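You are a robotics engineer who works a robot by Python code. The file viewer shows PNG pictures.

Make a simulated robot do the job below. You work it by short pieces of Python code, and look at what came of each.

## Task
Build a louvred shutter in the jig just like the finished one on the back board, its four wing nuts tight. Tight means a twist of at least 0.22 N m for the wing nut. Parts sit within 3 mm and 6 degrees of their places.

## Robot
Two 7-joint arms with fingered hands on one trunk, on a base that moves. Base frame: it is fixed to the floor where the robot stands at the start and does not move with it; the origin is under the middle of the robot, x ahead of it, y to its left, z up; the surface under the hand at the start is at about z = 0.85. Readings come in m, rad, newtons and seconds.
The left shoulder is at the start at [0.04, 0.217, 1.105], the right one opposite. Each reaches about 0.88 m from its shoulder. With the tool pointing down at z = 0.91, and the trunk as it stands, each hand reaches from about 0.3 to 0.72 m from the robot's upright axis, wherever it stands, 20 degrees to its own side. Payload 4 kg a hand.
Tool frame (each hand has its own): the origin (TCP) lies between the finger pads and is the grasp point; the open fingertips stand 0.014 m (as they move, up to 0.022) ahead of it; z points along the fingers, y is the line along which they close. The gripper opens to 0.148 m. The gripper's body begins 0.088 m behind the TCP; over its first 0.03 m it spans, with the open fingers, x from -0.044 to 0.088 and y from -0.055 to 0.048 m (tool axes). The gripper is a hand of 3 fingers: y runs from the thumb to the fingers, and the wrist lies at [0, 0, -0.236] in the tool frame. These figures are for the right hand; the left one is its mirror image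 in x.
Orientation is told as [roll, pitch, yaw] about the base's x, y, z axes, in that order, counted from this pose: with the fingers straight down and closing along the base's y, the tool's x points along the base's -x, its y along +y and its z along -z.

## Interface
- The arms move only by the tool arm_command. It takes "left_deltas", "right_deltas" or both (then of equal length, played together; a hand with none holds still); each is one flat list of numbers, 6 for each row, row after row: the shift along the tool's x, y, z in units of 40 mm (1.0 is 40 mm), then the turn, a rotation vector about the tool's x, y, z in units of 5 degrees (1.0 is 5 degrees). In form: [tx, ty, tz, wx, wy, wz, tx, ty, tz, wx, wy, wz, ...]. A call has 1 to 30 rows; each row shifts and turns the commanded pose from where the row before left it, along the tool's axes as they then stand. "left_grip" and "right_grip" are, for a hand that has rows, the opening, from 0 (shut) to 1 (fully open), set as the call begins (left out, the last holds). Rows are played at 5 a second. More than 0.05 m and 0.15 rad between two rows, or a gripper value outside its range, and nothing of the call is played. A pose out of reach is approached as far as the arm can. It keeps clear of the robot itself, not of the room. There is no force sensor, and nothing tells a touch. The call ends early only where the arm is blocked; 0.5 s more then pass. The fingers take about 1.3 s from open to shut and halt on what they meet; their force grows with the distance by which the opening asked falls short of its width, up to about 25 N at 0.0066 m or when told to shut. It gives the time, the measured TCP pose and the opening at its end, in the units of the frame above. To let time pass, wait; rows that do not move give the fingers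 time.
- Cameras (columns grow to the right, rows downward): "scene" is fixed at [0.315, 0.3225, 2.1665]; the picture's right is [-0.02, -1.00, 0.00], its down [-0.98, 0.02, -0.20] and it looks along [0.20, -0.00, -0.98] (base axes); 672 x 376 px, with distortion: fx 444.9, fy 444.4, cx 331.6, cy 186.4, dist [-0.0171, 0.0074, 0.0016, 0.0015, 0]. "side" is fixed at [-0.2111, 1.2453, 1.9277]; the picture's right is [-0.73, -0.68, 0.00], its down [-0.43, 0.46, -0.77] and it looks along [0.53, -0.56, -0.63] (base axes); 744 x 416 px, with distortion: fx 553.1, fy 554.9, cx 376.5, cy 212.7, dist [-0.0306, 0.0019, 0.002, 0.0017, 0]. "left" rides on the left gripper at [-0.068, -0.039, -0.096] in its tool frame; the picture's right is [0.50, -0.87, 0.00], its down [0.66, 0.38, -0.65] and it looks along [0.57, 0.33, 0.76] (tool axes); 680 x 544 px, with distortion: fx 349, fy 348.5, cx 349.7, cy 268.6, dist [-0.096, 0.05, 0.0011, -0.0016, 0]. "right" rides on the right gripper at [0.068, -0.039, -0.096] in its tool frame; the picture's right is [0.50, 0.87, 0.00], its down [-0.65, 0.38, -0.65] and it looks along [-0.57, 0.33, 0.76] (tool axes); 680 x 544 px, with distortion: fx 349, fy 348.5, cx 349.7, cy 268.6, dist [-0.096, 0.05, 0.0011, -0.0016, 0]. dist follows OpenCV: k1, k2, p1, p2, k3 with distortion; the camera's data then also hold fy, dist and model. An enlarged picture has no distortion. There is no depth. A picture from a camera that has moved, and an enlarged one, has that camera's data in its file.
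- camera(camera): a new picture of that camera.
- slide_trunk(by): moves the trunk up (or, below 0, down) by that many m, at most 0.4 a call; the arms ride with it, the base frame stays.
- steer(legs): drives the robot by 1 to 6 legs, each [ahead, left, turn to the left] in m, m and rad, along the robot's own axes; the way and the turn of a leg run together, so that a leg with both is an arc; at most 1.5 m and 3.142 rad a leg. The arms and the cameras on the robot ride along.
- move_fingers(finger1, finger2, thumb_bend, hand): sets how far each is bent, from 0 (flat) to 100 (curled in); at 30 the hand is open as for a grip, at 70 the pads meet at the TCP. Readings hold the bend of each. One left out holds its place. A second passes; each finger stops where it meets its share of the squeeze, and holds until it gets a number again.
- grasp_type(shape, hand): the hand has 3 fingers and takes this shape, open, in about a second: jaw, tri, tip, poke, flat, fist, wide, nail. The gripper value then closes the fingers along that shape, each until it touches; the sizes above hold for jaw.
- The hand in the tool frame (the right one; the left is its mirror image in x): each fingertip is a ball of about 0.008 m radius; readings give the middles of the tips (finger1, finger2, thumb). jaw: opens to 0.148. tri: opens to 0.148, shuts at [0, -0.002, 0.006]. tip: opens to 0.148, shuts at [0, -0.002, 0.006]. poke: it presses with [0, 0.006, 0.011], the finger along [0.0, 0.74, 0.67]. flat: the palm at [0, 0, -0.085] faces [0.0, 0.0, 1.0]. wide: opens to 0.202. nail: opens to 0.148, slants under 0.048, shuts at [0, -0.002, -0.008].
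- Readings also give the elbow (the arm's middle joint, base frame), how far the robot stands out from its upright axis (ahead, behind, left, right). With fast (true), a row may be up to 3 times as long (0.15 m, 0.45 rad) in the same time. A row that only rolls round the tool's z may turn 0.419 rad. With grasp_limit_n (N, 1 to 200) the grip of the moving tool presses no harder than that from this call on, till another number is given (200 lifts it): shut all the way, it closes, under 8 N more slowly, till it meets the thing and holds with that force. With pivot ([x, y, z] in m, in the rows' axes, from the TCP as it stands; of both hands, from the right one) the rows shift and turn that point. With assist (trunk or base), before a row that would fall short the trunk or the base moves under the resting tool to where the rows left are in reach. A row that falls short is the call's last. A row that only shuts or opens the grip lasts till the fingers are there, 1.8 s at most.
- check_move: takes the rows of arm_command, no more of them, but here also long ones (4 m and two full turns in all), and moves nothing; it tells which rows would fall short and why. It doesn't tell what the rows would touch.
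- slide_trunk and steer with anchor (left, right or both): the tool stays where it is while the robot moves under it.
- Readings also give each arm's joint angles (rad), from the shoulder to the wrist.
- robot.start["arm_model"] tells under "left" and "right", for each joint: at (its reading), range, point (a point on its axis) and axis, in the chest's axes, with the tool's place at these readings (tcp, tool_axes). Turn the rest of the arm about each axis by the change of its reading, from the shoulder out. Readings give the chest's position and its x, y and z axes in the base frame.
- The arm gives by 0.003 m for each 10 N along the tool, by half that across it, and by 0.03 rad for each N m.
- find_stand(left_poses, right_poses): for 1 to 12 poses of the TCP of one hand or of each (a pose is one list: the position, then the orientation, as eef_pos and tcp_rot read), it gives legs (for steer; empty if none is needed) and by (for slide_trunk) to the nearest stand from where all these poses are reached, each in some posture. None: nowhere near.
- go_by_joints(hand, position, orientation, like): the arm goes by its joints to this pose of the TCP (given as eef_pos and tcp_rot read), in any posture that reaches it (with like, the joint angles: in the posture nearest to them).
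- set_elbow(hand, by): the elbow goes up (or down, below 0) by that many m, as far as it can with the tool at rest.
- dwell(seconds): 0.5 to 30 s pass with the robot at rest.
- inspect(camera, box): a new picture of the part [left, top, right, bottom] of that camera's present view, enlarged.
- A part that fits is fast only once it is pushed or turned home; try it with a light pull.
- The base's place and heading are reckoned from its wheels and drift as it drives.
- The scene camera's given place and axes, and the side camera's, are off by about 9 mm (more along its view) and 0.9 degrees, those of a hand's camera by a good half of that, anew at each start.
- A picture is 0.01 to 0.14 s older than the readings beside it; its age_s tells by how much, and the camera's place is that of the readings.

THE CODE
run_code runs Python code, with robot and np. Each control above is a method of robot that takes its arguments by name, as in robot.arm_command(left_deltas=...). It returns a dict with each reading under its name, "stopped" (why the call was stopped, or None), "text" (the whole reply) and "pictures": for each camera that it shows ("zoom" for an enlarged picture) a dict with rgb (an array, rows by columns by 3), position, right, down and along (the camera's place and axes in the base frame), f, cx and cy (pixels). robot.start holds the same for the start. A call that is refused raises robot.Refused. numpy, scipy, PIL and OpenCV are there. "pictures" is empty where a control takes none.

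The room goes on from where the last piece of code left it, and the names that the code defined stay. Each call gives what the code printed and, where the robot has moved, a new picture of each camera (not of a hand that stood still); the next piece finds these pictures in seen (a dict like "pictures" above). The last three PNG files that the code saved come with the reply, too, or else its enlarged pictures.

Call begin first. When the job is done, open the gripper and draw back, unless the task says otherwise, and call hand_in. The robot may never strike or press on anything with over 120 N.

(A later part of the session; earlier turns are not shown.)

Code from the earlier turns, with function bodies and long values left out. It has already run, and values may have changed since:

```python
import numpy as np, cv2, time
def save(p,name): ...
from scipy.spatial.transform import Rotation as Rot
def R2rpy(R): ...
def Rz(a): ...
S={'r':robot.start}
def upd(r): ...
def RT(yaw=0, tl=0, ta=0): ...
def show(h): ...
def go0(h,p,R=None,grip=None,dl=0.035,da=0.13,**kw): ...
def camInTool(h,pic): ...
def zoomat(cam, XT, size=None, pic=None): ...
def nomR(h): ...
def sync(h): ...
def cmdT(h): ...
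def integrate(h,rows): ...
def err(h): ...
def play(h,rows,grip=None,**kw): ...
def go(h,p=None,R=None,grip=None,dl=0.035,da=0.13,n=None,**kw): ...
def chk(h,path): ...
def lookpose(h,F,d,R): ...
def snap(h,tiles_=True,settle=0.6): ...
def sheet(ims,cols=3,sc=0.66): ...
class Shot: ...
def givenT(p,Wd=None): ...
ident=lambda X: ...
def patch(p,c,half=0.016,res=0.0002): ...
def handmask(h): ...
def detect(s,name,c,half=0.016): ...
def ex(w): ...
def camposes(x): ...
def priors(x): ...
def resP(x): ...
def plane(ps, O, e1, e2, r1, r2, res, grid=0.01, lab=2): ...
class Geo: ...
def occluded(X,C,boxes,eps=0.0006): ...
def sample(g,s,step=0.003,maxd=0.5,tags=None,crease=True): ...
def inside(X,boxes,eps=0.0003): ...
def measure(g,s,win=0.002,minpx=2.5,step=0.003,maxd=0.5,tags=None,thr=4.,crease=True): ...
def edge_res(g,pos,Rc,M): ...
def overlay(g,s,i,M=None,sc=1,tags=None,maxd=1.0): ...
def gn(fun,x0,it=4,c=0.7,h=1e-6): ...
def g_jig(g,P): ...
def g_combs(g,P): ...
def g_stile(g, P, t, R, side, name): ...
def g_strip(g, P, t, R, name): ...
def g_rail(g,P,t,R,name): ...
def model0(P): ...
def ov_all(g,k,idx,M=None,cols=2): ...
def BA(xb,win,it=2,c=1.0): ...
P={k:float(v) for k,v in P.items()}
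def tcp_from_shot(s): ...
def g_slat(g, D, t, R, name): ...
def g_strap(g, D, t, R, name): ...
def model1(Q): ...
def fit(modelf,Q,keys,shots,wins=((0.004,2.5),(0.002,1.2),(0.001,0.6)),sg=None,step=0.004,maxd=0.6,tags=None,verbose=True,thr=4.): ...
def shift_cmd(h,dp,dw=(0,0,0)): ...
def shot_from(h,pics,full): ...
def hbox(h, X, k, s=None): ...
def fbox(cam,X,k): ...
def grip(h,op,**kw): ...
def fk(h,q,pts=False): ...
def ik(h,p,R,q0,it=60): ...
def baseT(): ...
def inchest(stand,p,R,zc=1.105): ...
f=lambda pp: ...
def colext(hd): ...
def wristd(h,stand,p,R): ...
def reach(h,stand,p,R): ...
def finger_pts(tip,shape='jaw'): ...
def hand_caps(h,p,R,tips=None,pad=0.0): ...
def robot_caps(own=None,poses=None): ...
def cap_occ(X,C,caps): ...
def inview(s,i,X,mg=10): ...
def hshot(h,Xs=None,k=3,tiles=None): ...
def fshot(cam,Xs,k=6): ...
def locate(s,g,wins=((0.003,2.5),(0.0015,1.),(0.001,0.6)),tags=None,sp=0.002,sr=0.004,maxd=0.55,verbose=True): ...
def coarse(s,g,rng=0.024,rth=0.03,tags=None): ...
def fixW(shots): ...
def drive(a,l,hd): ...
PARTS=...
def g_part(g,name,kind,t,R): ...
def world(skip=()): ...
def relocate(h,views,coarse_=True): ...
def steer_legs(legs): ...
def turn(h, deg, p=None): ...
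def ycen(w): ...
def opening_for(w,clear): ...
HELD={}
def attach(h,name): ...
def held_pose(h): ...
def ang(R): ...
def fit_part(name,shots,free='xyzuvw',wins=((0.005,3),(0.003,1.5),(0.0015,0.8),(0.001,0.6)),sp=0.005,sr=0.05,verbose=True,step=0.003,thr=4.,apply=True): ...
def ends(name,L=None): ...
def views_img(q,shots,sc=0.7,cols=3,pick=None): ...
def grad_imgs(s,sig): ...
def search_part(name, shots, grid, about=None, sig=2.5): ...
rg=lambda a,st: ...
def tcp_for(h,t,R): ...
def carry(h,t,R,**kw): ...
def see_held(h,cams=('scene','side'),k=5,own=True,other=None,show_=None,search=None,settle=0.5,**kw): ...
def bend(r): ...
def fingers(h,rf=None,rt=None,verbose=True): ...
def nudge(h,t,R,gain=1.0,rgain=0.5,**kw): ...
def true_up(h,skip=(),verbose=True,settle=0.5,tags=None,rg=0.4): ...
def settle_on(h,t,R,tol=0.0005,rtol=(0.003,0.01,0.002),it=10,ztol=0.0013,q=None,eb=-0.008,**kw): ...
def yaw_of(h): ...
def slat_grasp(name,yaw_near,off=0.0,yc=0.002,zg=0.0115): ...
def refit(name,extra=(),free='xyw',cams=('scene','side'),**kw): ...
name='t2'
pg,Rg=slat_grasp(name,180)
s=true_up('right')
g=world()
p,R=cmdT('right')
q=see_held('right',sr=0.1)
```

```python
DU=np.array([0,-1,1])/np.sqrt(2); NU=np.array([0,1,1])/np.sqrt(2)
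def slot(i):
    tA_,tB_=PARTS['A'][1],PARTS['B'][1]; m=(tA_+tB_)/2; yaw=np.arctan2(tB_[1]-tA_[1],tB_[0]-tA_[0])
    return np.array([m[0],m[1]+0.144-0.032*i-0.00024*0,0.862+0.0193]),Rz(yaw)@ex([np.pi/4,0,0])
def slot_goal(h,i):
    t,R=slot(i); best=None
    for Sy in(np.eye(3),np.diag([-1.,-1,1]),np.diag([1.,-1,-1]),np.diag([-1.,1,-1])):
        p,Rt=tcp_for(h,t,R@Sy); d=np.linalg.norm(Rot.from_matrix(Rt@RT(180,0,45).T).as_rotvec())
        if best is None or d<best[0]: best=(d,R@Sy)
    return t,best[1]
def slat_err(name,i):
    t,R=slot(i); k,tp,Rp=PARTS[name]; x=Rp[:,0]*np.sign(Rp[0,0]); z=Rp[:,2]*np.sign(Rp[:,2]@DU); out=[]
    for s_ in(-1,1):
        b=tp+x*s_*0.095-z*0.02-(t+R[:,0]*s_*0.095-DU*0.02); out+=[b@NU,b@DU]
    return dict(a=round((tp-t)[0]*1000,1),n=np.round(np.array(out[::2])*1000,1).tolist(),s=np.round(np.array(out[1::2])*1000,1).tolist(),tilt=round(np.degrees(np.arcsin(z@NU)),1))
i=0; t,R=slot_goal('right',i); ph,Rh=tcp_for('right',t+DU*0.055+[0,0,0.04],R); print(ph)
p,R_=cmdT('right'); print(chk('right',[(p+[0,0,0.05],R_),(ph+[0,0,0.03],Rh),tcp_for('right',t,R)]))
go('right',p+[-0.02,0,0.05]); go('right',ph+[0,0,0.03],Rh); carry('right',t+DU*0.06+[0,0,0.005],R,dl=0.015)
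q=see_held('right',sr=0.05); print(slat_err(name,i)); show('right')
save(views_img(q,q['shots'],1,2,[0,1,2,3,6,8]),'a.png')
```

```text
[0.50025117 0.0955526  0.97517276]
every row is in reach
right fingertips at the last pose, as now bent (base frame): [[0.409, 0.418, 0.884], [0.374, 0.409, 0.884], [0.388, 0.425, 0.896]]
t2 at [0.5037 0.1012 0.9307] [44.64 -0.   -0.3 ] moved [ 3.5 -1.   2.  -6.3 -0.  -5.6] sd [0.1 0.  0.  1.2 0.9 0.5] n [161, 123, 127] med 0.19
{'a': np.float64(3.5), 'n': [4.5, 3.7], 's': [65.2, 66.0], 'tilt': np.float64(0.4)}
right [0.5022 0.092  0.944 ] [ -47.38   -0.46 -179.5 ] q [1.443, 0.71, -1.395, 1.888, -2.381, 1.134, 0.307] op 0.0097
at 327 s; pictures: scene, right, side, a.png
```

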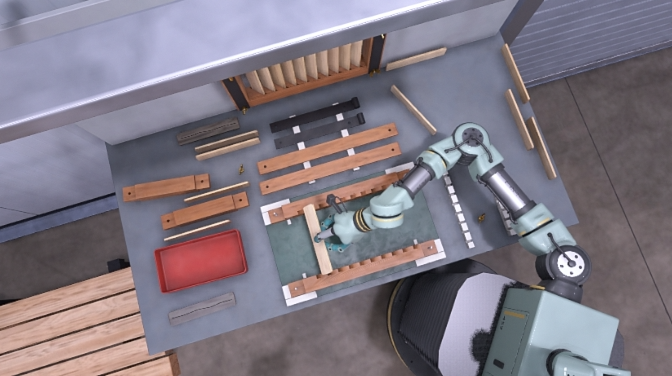

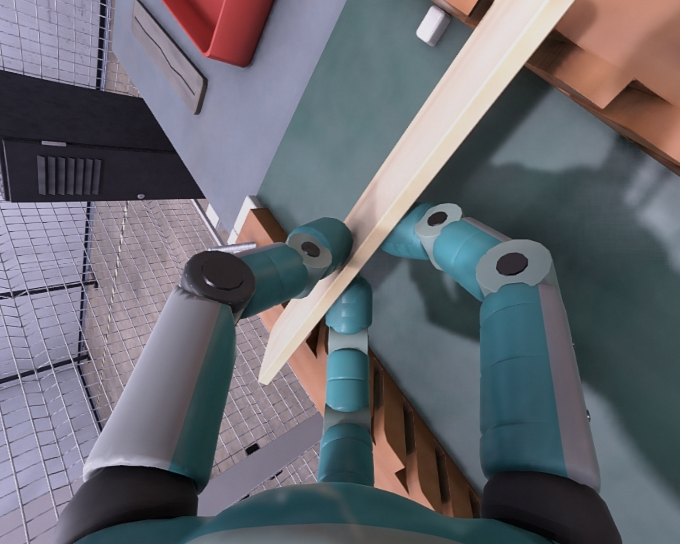

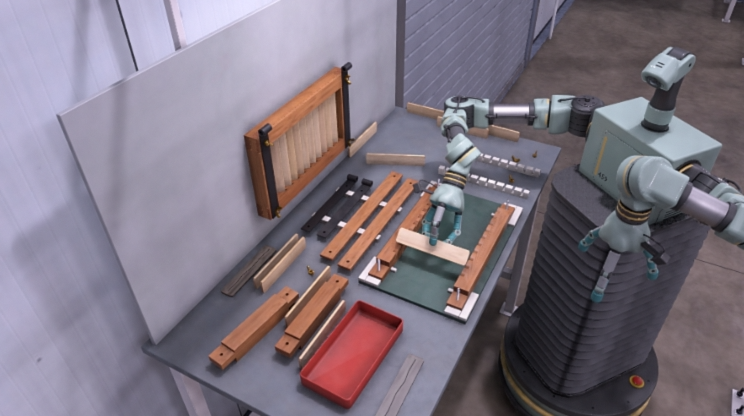

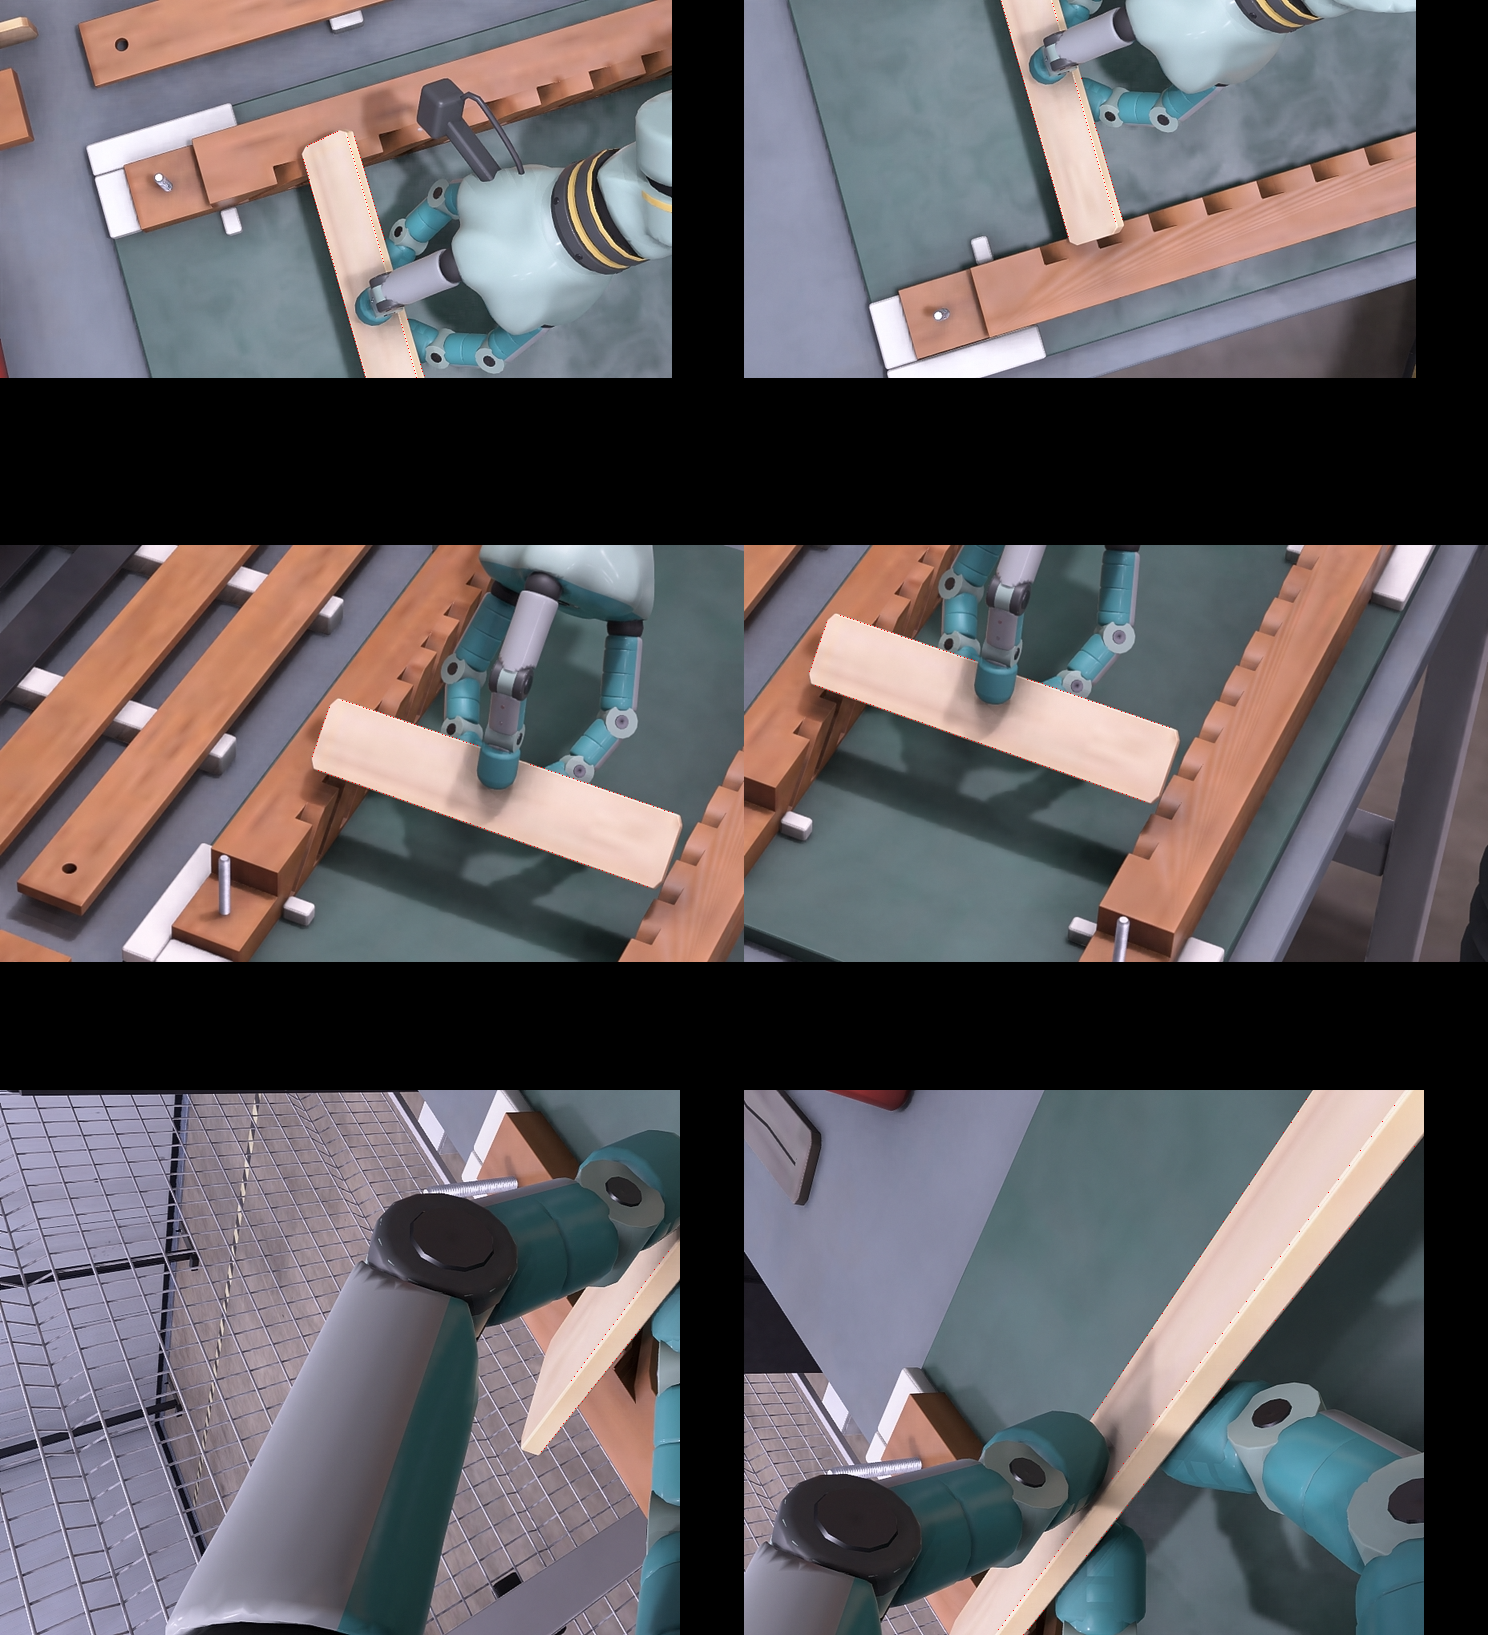

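```python
def slat_step(name,i,s_,h='right',rgain=0.5,dl=0.006,gain=1.0,**kw):
    t,R=slot_goal(h,i); k,t0,R0_=PARTS[name]; goal=t+DU*s_; e=goal-t0; e=DU*(e@DU)+gain*(e-DU*(e@DU))
    w=Rot.from_matrix(R@R0_.T).as_rotvec(); carry(h,t0+e,ex(rgain*w)@R0_,dl=dl)
    q=see_held(h,sr=0.03,sp=0.003,verbose=False,wins=((0.004,2.5),(0.002,1.2),(0.001,0.6)),**kw); er=slat_err(name,i); print('  s',s_,er,'med %.2f'%q['_med'],[0 if M is None else len(M['e']) for M in q['_Ms']]); return q,er
q,er=slat_step(name,i,0.051,rgain=1)
for n in range(4):
    if abs(er['a'])<0.9 and max(np.abs(er['n']))<1.0: break
    q,er=slat_step(name,i,0.051,gain=0.8)
if abs(er['a'])<0.9 and max(np.abs(er['n']))<1.0:
    q,er=slat_step(name,i,0.036,rgain=0,gain=0.5)
save(views_img(q,q['shots'],1,2,[0,1,2,3,6,8]),'a.png')
```

```text
s 0.051 {'a': np.float64(-0.4), 'n': [-0.4, -0.0], 's': [51.1, 50.6], 'tilt': np.float64(0.4)} med 0.18 [160, 123, 128]
  s 0.036 {'a': np.float64(-0.1), 'n': [0.6, 0.5], 's': [35.7, 35.7], 'tilt': np.float64(0.8)} med 0.14 [161, 69, 126]
at 330 s; pictures: scene, right, side, a.png
```

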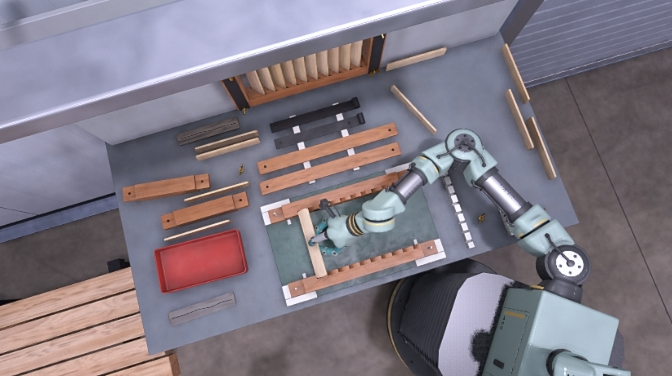

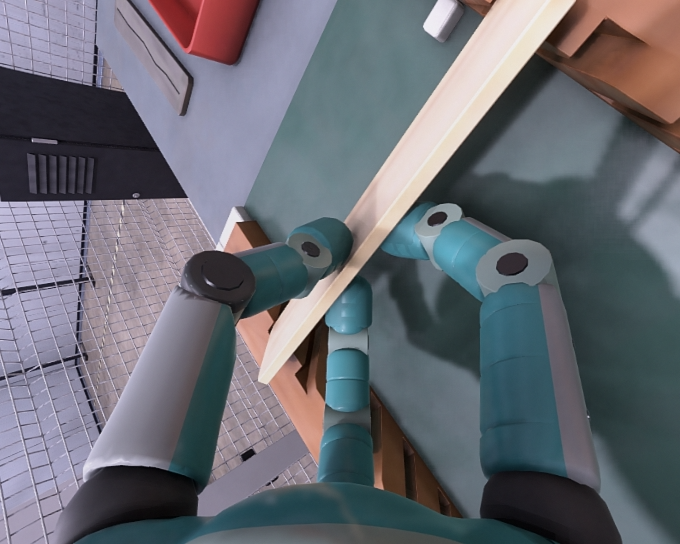

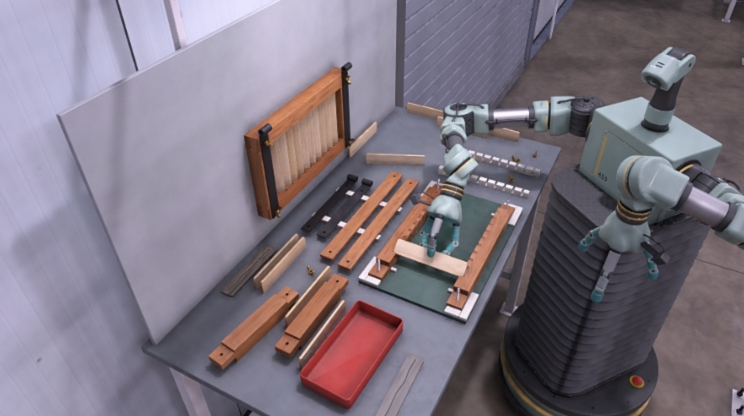

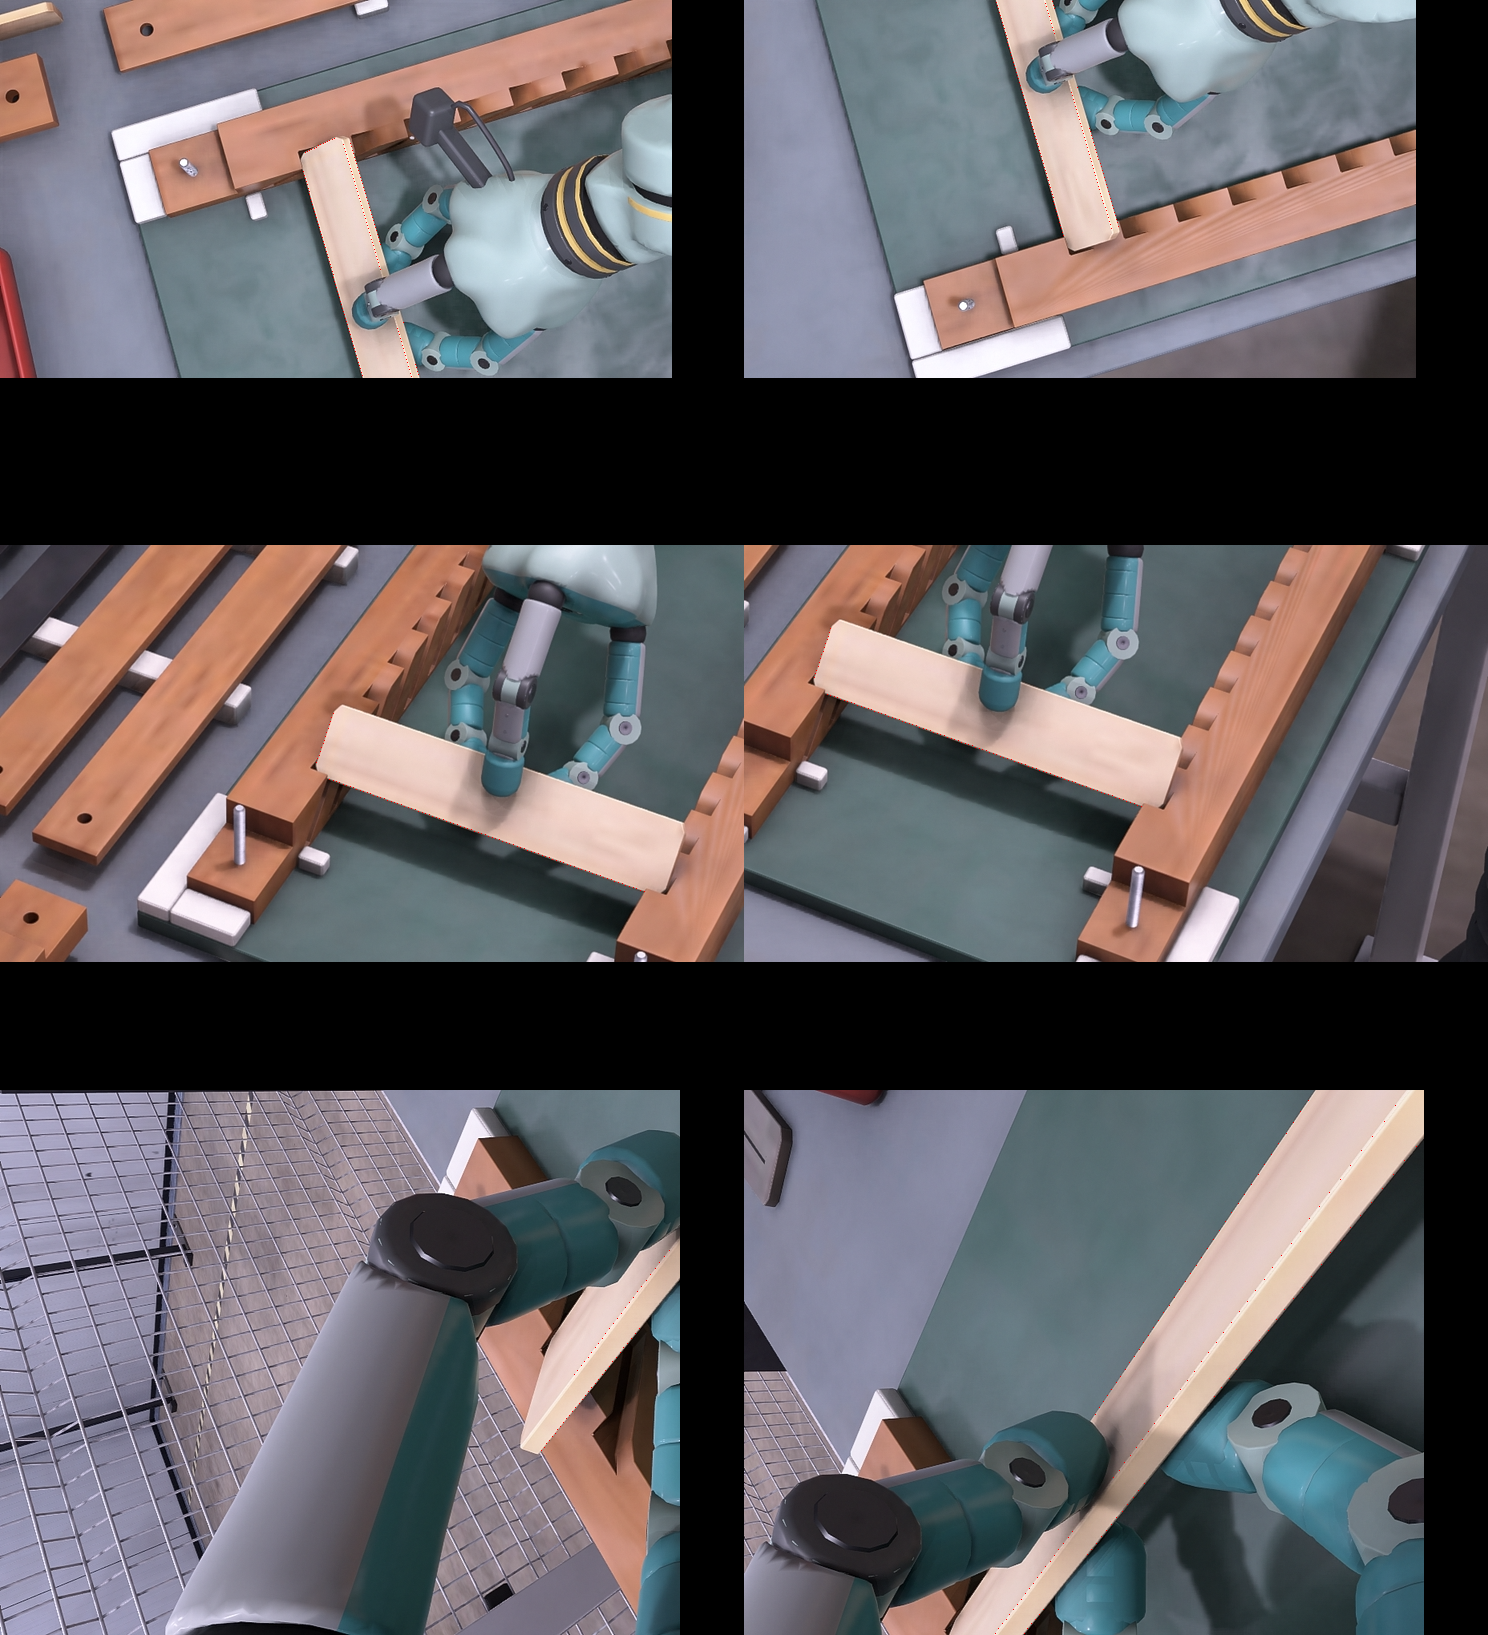

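```python
def finish_slat(name,i,h='right'):
    for s_ in(0.02,0.006,-0.0003):
        q,er=slat_step(name,i,s_,h,rgain=0,gain=0.7,dl=0.005)
        if max(er['s'])>s_*1000+2.5: print('LAGS'); return q,False
    fingers(h,0.033,0.015,verbose=False); del HELD[h]; p,R=cmdT(h); go(h,p+DU*0.03,dl=0.008); go(h,p+DU*0.04+[0,0,0.05])
    q=refit(name,free='xyzuvw',sr=0.02,sp=0.002,verbose=False,wins=((0.003,2.),(0.0015,1.),(0.001,0.6))); print('final',slat_err(name,i),'med %.2f'%q['_med']); return q,True
q,ok=finish_slat(name,i)
sh=[fshot(c,ends(name),6) for c in('scene','side')]; save(views_img(q,sh,1,2),'a.png')
```

```text
s 0.02 {'a': np.float64(0.0), 'n': [-0.5, -0.1], 's': [19.7, 19.3], 'tilt': np.float64(1.7)} med 0.12 [156, 63, 119]
  s 0.006 {'a': np.float64(0.6), 'n': [-0.7, -0.3], 's': [5.9, 5.7], 'tilt': np.float64(1.7)} med 0.13 [148, 57, 116]
  s -0.0003 {'a': np.float64(0.7), 'n': [-0.6, -0.3], 's': [0.4, 0.1], 'tilt': np.float64(1.6)} med 0.16 [147, 58, 119]
final {'a': np.float64(0.7), 'n': [-0.2, -0.3], 's': [0.0, -0.1], 'tilt': np.float64(-0.3)} med 0.06
at 338 s; pictures: scene, right, side, a.png
```

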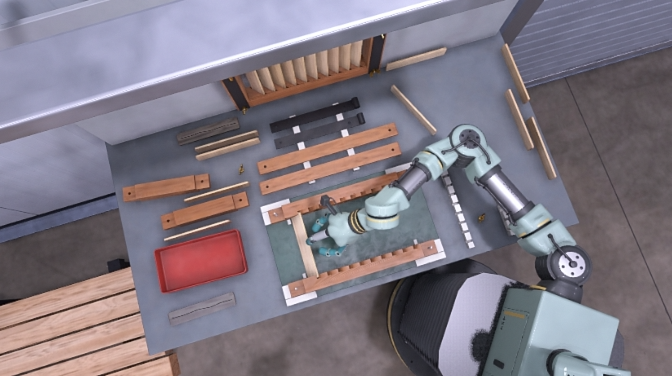

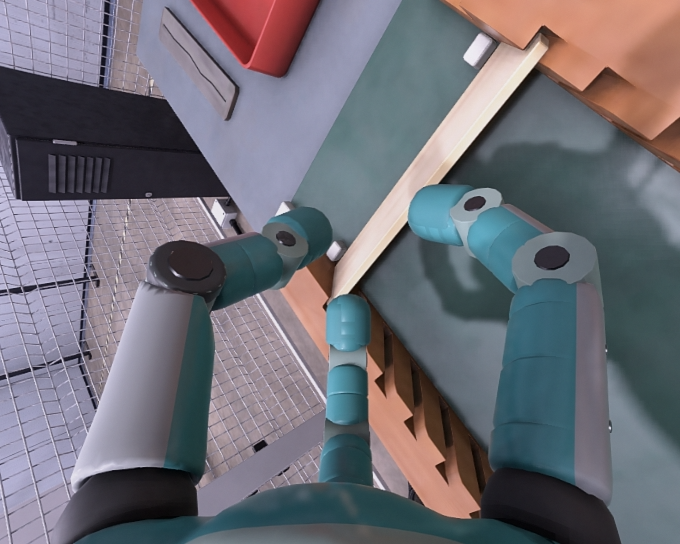

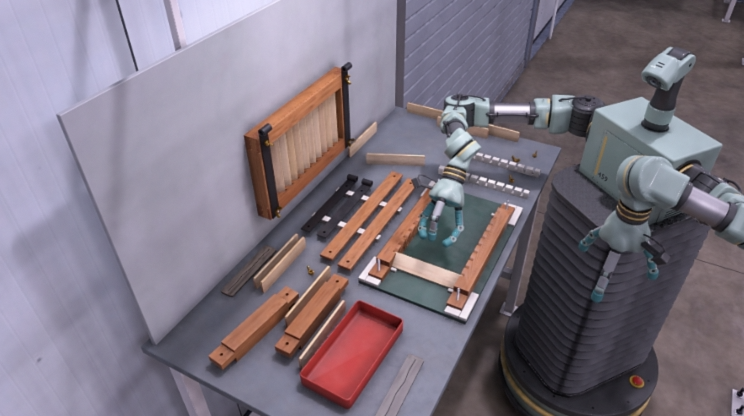

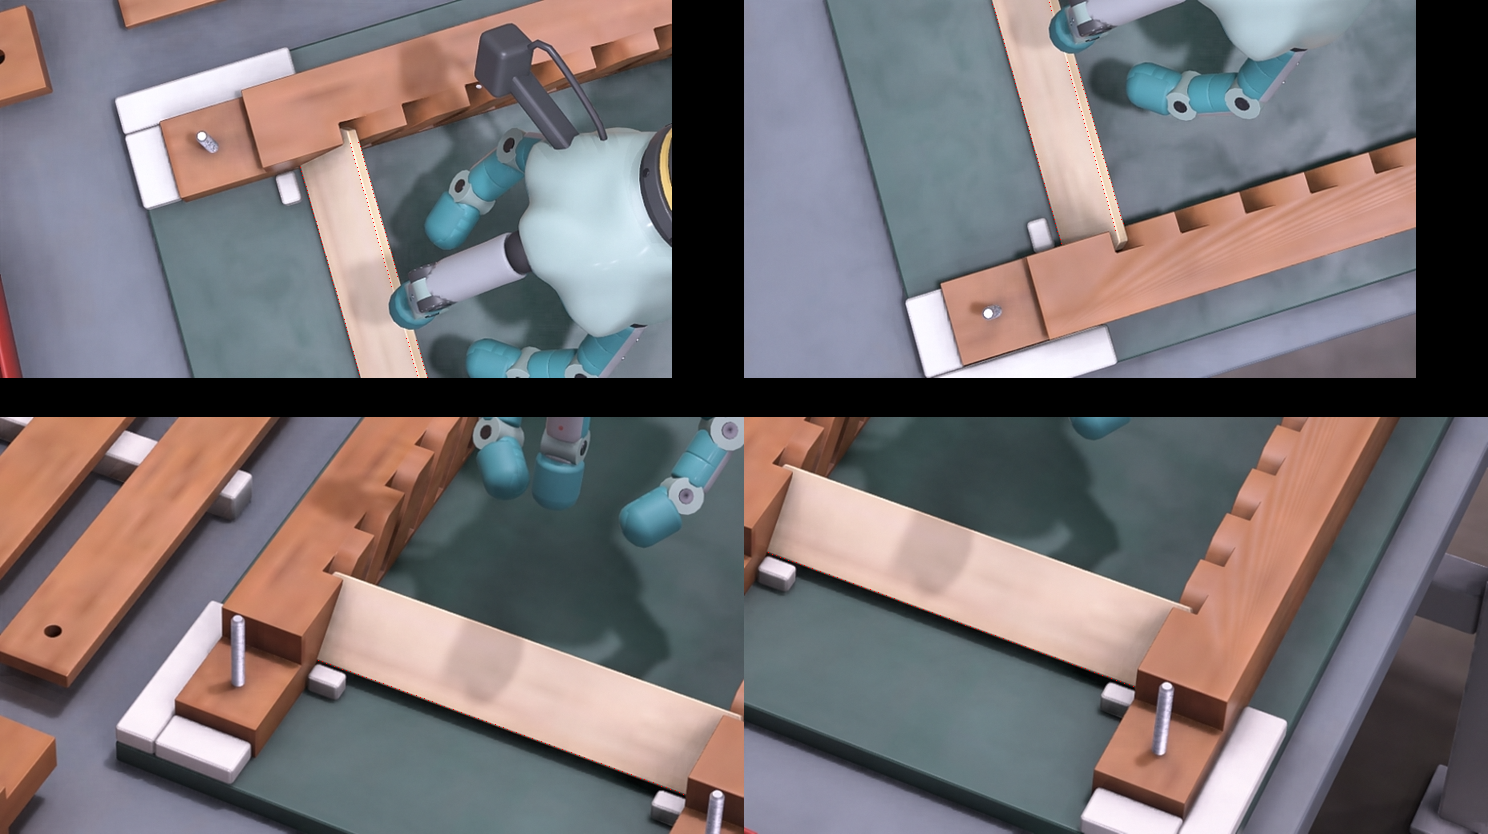

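```python
def pick_slat(name,yaw_near=180,off=0.0,h='right',rf=0.033,rt=0.0125,zg=0.0115,via=None,lift=0.05):
    refit(name); pg,Rg=slat_grasp(name,yaw_near,off,zg=zg); fingers(h,rf,rt,verbose=False)
    p,R=cmdT(h); path=(via or [])+[(pg+[0,0,0.1],Rg)]
    c=chk(h,path+[(pg,Rg)])
    if 'every row is in reach' not in c: print(c); return None
    for a,b in path: go(h,a,b)
    go(h,pg+[0,0,0.04],Rg); s=true_up(h); go(h,pg+[0,0,0.025],Rg,dl=0.01); s=true_up(h); print(S['r'][h+'_fingertips'])
    go(h,pg,Rg,dl=0.006); upd(robot.dwell(seconds=0.5))
    fingers(h,0.0225,0.004); upd(robot.dwell(seconds=0.7))
    attach(h,name); p,R=cmdT(h); go(h,p+[0,0,0.012],dl=0.004); go(h,p+[0,0,lift],dl=0.012)
    q=see_held(h,sr=0.1); print(np.round(HELD[h][1]*1000,1),ang(HELD[h][2])); return q
def put_slat(name,i,h='right',up=0.05):
    t,R=slot_goal(h,i); ph,Rh=tcp_for(h,t+DU*0.055+[0,0,0.07],R); p,R_=cmdT(h)
    path=[(p+[-0.02,0,up],R_),(ph,Rh)]; c=chk(h,path+[tcp_for(h,t,R)])
    if 'every row is in reach' not in c: print(c); return None,False
    for a,b in path: go(h,a,b)
    carry(h,t+DU*0.06+[0,0,0.005],R,dl=0.015); q=see_held(h,sr=0.05); print(slat_err(name,i),S['r'][h+'_joint angles'])
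    if q['_med']>0.35: print('poor fit'); return q,False
    q,er=slat_step(name,i,0.051,h,rgain=1)
    for n in range(5):
        if abs(er['a'])<0.9 and max(np.abs(er['n']))<1.0: break
        q,er=slat_step(name,i,0.051,h,gain=0.8)
    else: return q,False
    q,er=slat_step(name,i,0.036,h,rgain=0,gain=0.5)
    if max(er['s'])>38: print('LAGS'); return q,False
    return finish_slat(name,i,h)
def look_jig(ls=(0.1,-0.1)):
    a=fshot('scene',[[0.5,0,0.88]],3.2); b=fshot('side',[[0.5,0,0.88]],3.6); save(sheet([a.pics[0]['rgb'],b.pics[0]['rgb']],2,1),'a.png')
q=pick_slat('t1',200)
if q is not None and q['_med']<0.35: q,ok=put_slat('t1',1); print(ok)
look_jig()
```

```text
t1 at [ 0.8052 -0.2938  0.8698] [ 0.   0.  23.5] moved [-0.1  0.1  0.   0.   0.  -0.3] sd [0.1 0.1 0.9] n [195, 204] med 0.13
true-cmd [-1.  -1.7 -1.9  2.5  0.4 -2.6] n 623 med 0.20 inl 0.79
true-cmd [ 0.4  1.4  1.9  2.7  0.2 -2.4] n 597 med 0.28 inl 0.77
[[0.0301, 0.0171, 0.005], [-0.0291, 0.0175, 0.0057], [0.0007, -0.013, 0.0062]]
tips [[18.5, 10.9, 6.0], [-16.6, 12.5, 4.8], [-0.2, -6.2, 5.5]] [63.0, 63.0, 71.0]
t1 at [ 0.806  -0.2954  0.9205] [-0.28 -0.04 23.7 ] moved [ 0.9 -1.5  0.7 -4.2 -2.6  3.5] sd [0.1 0.1 0.1 1.2 1.6 0.8] n [79, 161, 135] med 0.11
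[ 0.2  3.8 16.8] [ 1.7972e+02  4.0000e-02 -2.0000e-01]
t1 at [0.5024 0.0723 0.9243] [51.82 -0.11 -0.09] moved [  2.2   2.1  -4.4 119.   -2.   -1.8] sd [0.2 0.  0.1 1.5 1.2 0.5] n [118, 50, 97] med 0.26
{'a': np.float64(2.2), 'n': [4.3, 4.3], 's': [58.8, 59.3], 'tilt': np.float64(-6.8)} [1.457, 0.77, -1.41, 1.976, -2.379, 1.183, 0.323]
  s 0.051 {'a': np.float64(-0.2), 'n': [0.1, 0.0], 's': [50.7, 51.0], 'tilt': np.float64(-0.1)} med 0.24 [117, 112, 99]
  s 0.036 {'a': np.float64(-0.2), 'n': [0.0, 0.0], 's': [36.4, 36.7], 'tilt': np.float64(-0.1)} med 0.19 [113, 110, 92]
  s 0.02 {'a': np.float64(-0.2), 'n': [-5.0, -4.8], 's': [16.7, 16.6], 'tilt': np.float64(5.8)} med 0.16 [91, 61, 132]
  s 0.006 {'a': np.float64(0.0), 'n': [-4.5, -5.2], 's': [6.6, 5.6], 'tilt': np.float64(4.1)} med 0.09 [16, 0, 45]
!! off by [ 1.8 -4.3 -2.9] [-0.8  0.2  0. ]
[]
  s -0.0003 {'a': np.float64(0.0), 'n': [0.8, -1.5], 's': [-0.4, -2.6], 'tilt': np.float64(3.5)} med 0.13 [86, 0, 38]
final {'a': np.float64(-0.0), 'n': [1.3, 1.2], 's': [-0.3, -0.2], 'tilt': np.float64(-1.9)} med 0.13
True
at 372 s; pictures: scene, right, side, a.png
```

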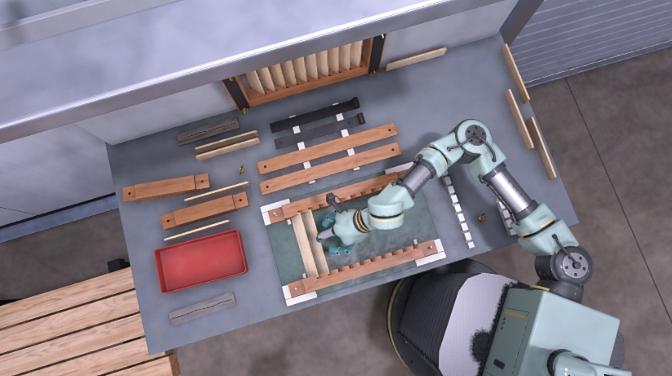

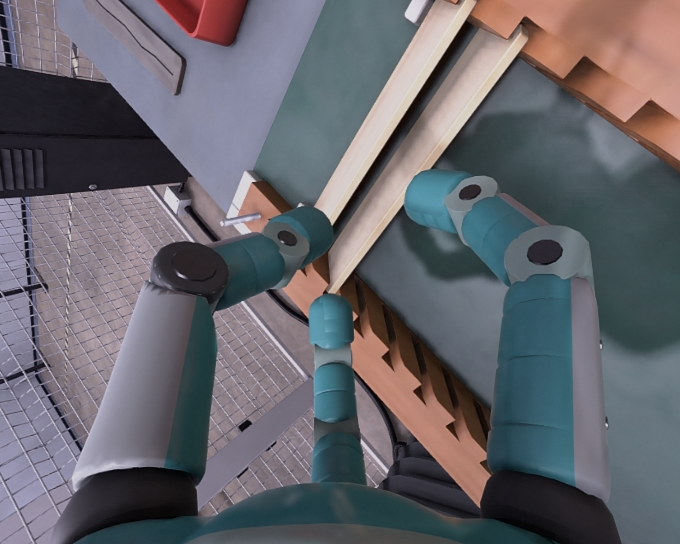

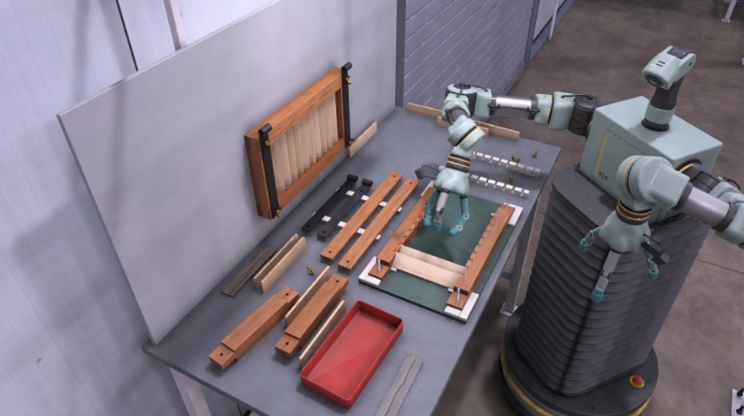

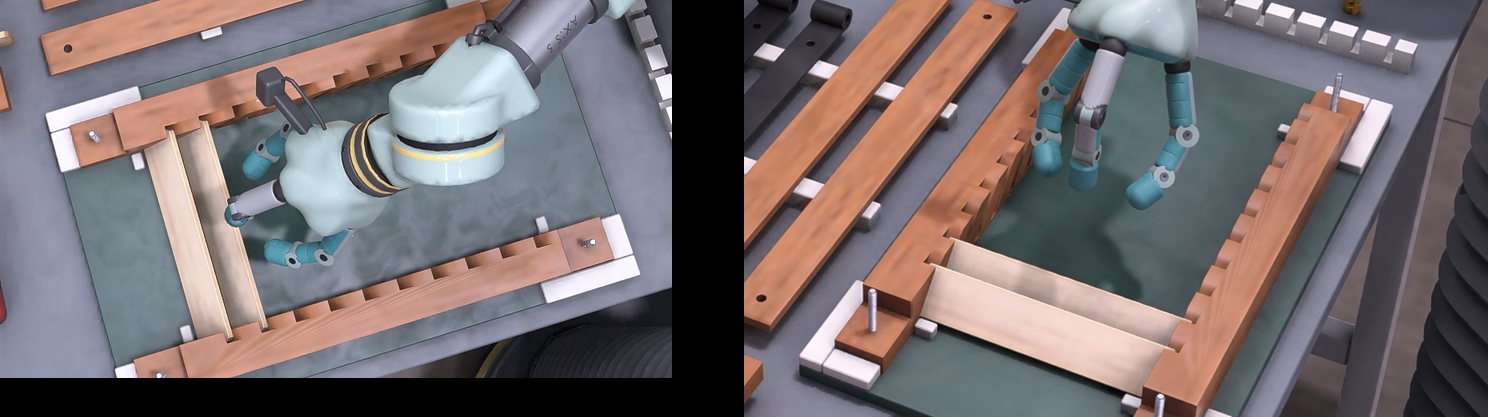

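```python
print(S['r']['right_fingertips'])
HELDC={}
def see_held(h,cams=('scene','side'),k=5,own=True,other=None,search=None,settle=0.5,**kw):
    name=HELD[h][0]
    if settle: upd(robot.dwell(seconds=settle))
    held_pose(h); s=hshot(h); locate(s,world((name,)),wins=((0.002,1.5),(0.0012,0.8),(0.001,0.6)),sp=0.0008,sr=0.0012,verbose=False)
    if HELDC.get(h) and HELDC[h][0]==name: PARTS[name]=(PARTS[name][0],s.pos+s.Rc@HELDC[h][1],s.Rc@HELDC[h][2])
    shots=[fshot(c,ends(name),k) for c in cams]
    if search: search_part(name,shots,search)
    if own: shots.append(s)
    if other: shots+=other
    q=fit_part(name,shots,**kw); attach(h,name); q['shots']=shots; q['own']=s
    HELDC[h]=(name,s.Rc.T@(q['t']-s.pos),s.Rc.T@q['R']); return q
NARROW=((0.002,1.5),(0.0012,0.8),(0.001,0.6))
def slat_step(name,i,s_,h='right',rgain=0.5,dl=0.006,gain=1.0,cap=0.01,**kw):
    t,R=slot_goal(h,i); k,t0,R0_=PARTS[name]; goal=t+DU*s_; e=goal-t0; e=DU*(e@DU)+np.clip(gain*(e-DU*(e@DU)),-cap,cap)
    w=Rot.from_matrix(R@R0_.T).as_rotvec(); carry(h,t0+e,ex(rgain*w)@R0_,dl=dl)
    q=see_held(h,sr=0.01,sp=0.001,verbose=False,wins=NARROW,**kw); er=slat_err(name,i); print('  s',s_,*['%s %s'%kv for kv in er.items()],'med %.2f'%q['_med'],[0 if M is None else len(M['e']) for M in q['_Ms']]); return q,er
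def finish_slat(name,i,h='right'):
    for s_ in(0.02,0.006,-0.0003):
        q,er=slat_step(name,i,s_,h,rgain=0,gain=0.5,dl=0.005,cap=0.0005)
        if max(er['s'])>s_*1000+2.5: print('LAGS'); return q,False
    fingers(h,0.033,0.015,verbose=False); del HELD[h]; HELDC[h]=None; p,R=cmdT(h); go(h,p+DU*0.03,dl=0.008); go(h,p+DU*0.04+[0,0,0.05])
    q=check_slat(name,i,h); return q,True
def check_slat(name,i,h='right'):
    t,R=slot(i); PARTS[name]=('slat',t,R); upd(robot.dwell(seconds=0.5)); s=hshot(h); locate(s,world((name,)),wins=NARROW,sp=0.0008,sr=0.0012,verbose=False)
    q=refit(name,[s],free='xyzuvw',sr=0.01,sp=0.001,verbose=False,wins=NARROW); print('final',*['%s %s'%kv for kv in slat_err(name,i).items()],'med %.2f'%q['_med'],[0 if M is None else len(M['e']) for M in q['_Ms']]); return q
def put_slat(name,i,h='right',up=0.05,path=None):
    t,R=slot_goal(h,i); ph,Rh=tcp_for(h,t+DU*0.055+[0,0,0.07],R); p,R_=cmdT(h)
    path=(path if path is not None else [(p+[-0.02,0,up],R_)])+[(ph,Rh)]; c=chk(h,path+[tcp_for(h,t,R)])
    if 'every row is in reach' not in c: print(c); return None,False
    for a,b in path: go(h,a,b)
    carry(h,t+DU*0.06+[0,0,0.005],R,dl=0.015); q=see_held(h,sr=0.015,sp=0.0015,wins=NARROW); print(slat_err(name,i),S['r'][h+'_joint angles'])
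    if q['_med']>0.3 or abs(slat_err(name,i)['tilt'])>3: print('poor fit'); return q,False
    q,er=slat_step(name,i,0.051,h,rgain=1)
    for n in range(5):
        if abs(er['a'])<0.9 and max(np.abs(er['n']))<1.0: break
        q,er=slat_step(name,i,0.051,h,gain=0.8)
    else: return q,False
    q,er=slat_step(name,i,0.036,h,rgain=0,gain=0.5,cap=0.0006)
    if max(er['s'])>38: print('LAGS'); return q,False
    return finish_slat(name,i,h)
def refit_stiles():
    sh=[fshot(c,ends('A')+ends('B'),5) for c in('scene','side')]
    for n in'AB': fit_part(n,sh,'xyw',sr=0.005,sp=0.001,wins=NARROW)
q=check_slat('t1',1); q=check_slat('t2',0); refit_stiles()
```

```text
[[0.0343, 0.0136, 0.0069], [-0.0339, 0.0106, 0.0081], [-0.0008, -0.0154, 0.0067]]
final a 0.0 n [0.2, 0.0] s [-0.3, -0.3] tilt -0.8 med 0.19 [156, 60, 163]
final a 0.0 n [0.3, 0.0] s [-0.4, -0.5] tilt -0.9 med 0.11 [180, 58, 143]
A at [3.905e-01 7.000e-04 8.620e-01] [  0.     0.   -89.97] moved [0.4 0.1 0.  0.  0.  1. ] sd [0.  0.1 0.3] n [268, 170] med 0.28
B at [6.102e-01 8.000e-04 8.620e-01] [  0.     0.   -90.01] moved [-0.1  0.2  0.   0.   0.   0.1] sd [0.  0.1 0.3] n [168, 287] med 0.11
at 373 s; pictures: scene, side, 1463_zoom.png, 1464_zoom.png, 1465_zoom.png
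```

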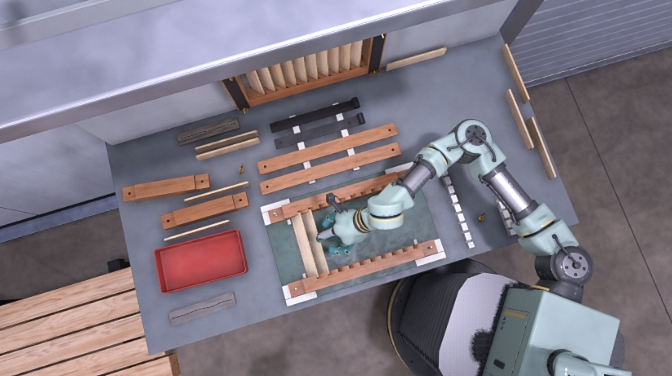

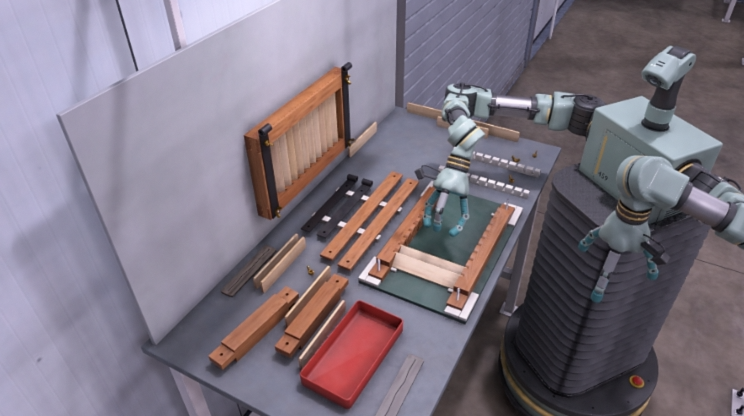

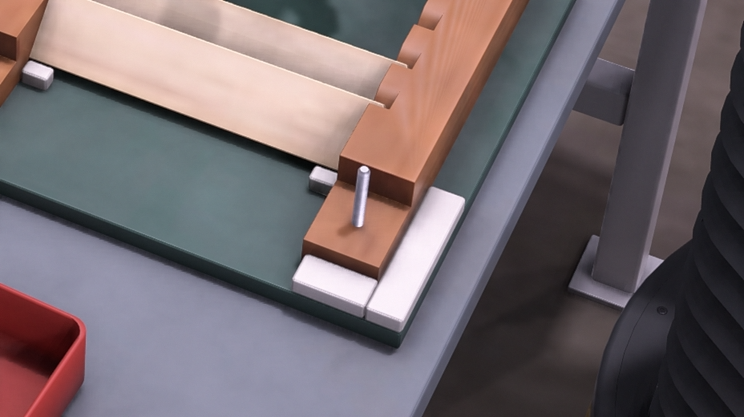

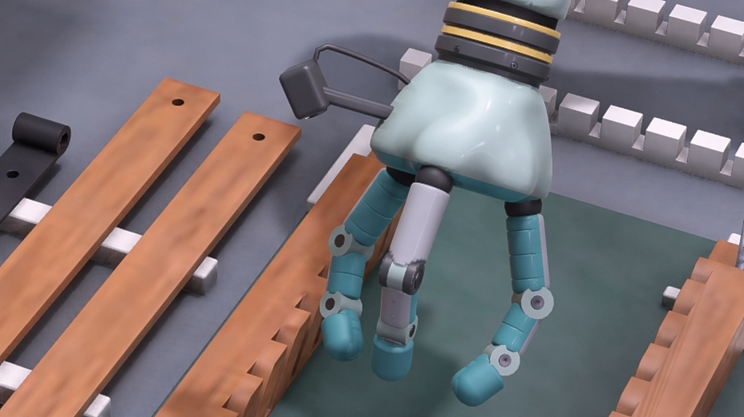

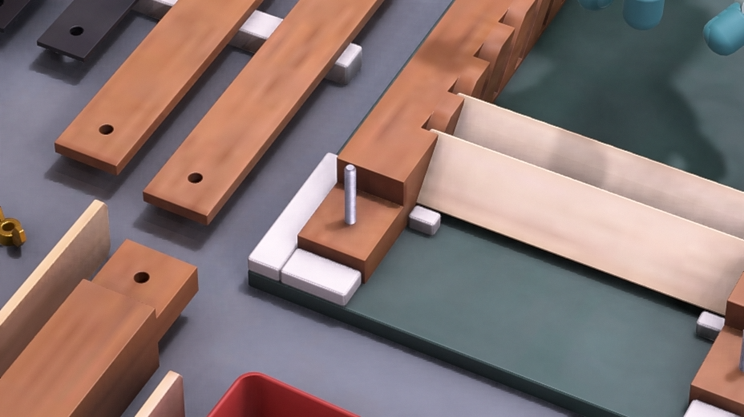

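```python
p,R=cmdT('right'); go('right',p+[0,-0.03,0.04])
r=grip('right',0.06); upd(robot.dwell(seconds=0.5)); print(S['r']['right_fingertips'])
fingers('right',0.033,0.0125); upd(robot.dwell(seconds=0.5)); print(S['r']['right_fingertips'])
```

```text
[[0.0327, 0.0182, 0.0057], [-0.0325, 0.018, 0.0058], [-0.0001, -0.0377, 0.006]]
tips [[29.1, 16.3, 5.4], [-30.1, 16.7, 5.1], [-0.2, -15.1, 6.3]] [56.0, 56.0, 67.0]
[[0.0291, 0.0163, 0.0054], [-0.0301, 0.0167, 0.0051], [-0.0002, -0.0151, 0.0063]]
at 376 s; pictures: scene, right, side
```

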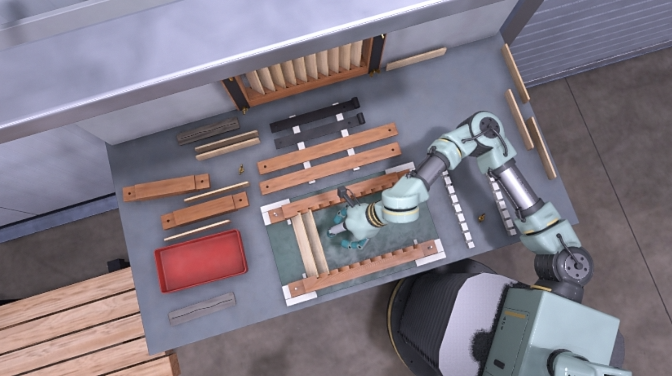

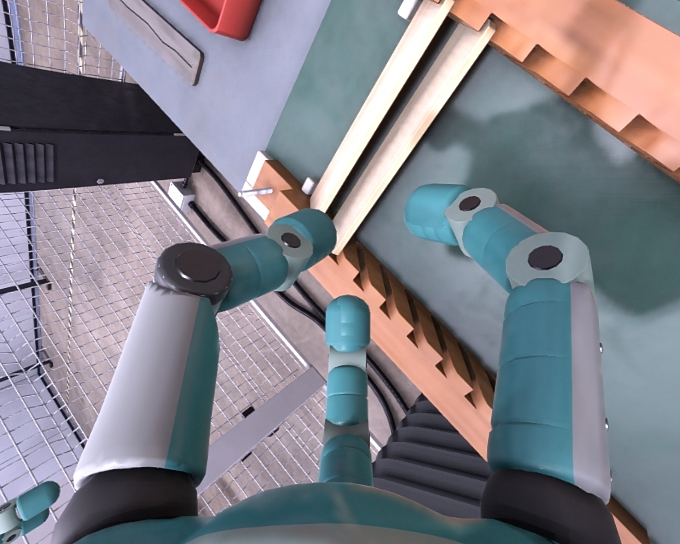

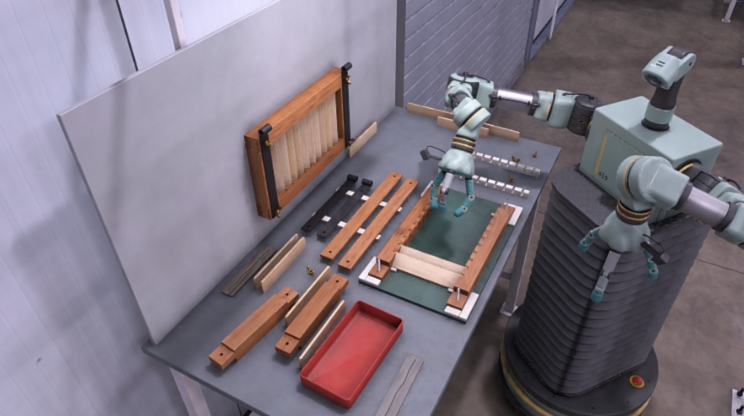

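```python
q=pick_slat('t5',180,off=-0.018)
if q is not None: save(views_img(q,q['shots'],1,2,[0,2,5,8]),'a.png')
```

```text
t5 at [ 0.5767 -0.6246  0.8698] [ 0.    0.   -1.07] moved [ 0.   0.1  0.   0.   0.  -0.2] sd [0.3 0.1 1. ] n [195, 88] med 0.10
true-cmd [ 2.3 -0.1  1.1  3.   3.3 -0.9] n 174 med 0.19 inl 0.82
true-cmd [-0.7  0.1 -0.3  3.7  2.1 -0. ] n 159 med 0.21 inl 0.84
[[0.0291, 0.0163, 0.0054], [-0.0301, 0.0167, 0.0051], [-0.0002, -0.0151, 0.0063]]
tips [[17.7, 12.2, 6.7], [-19.0, 12.5, 6.3], [0.7, -5.5, 5.2]] [63.0, 63.0, 71.0]
t5 at [ 0.5768 -0.6246  0.9202] [ 2.66  0.24 -0.68] moved [ 0.1  0.   0.4 46.5  3.5  6.6] sd [0.2 0.  0.1 1.2 1.4 0.8] n [115, 159, 136] med 0.09
[18.1  2.  17.1] [-177.34   -0.24   -0.39]
at 392 s; pictures: scene, right, side, a.png
```

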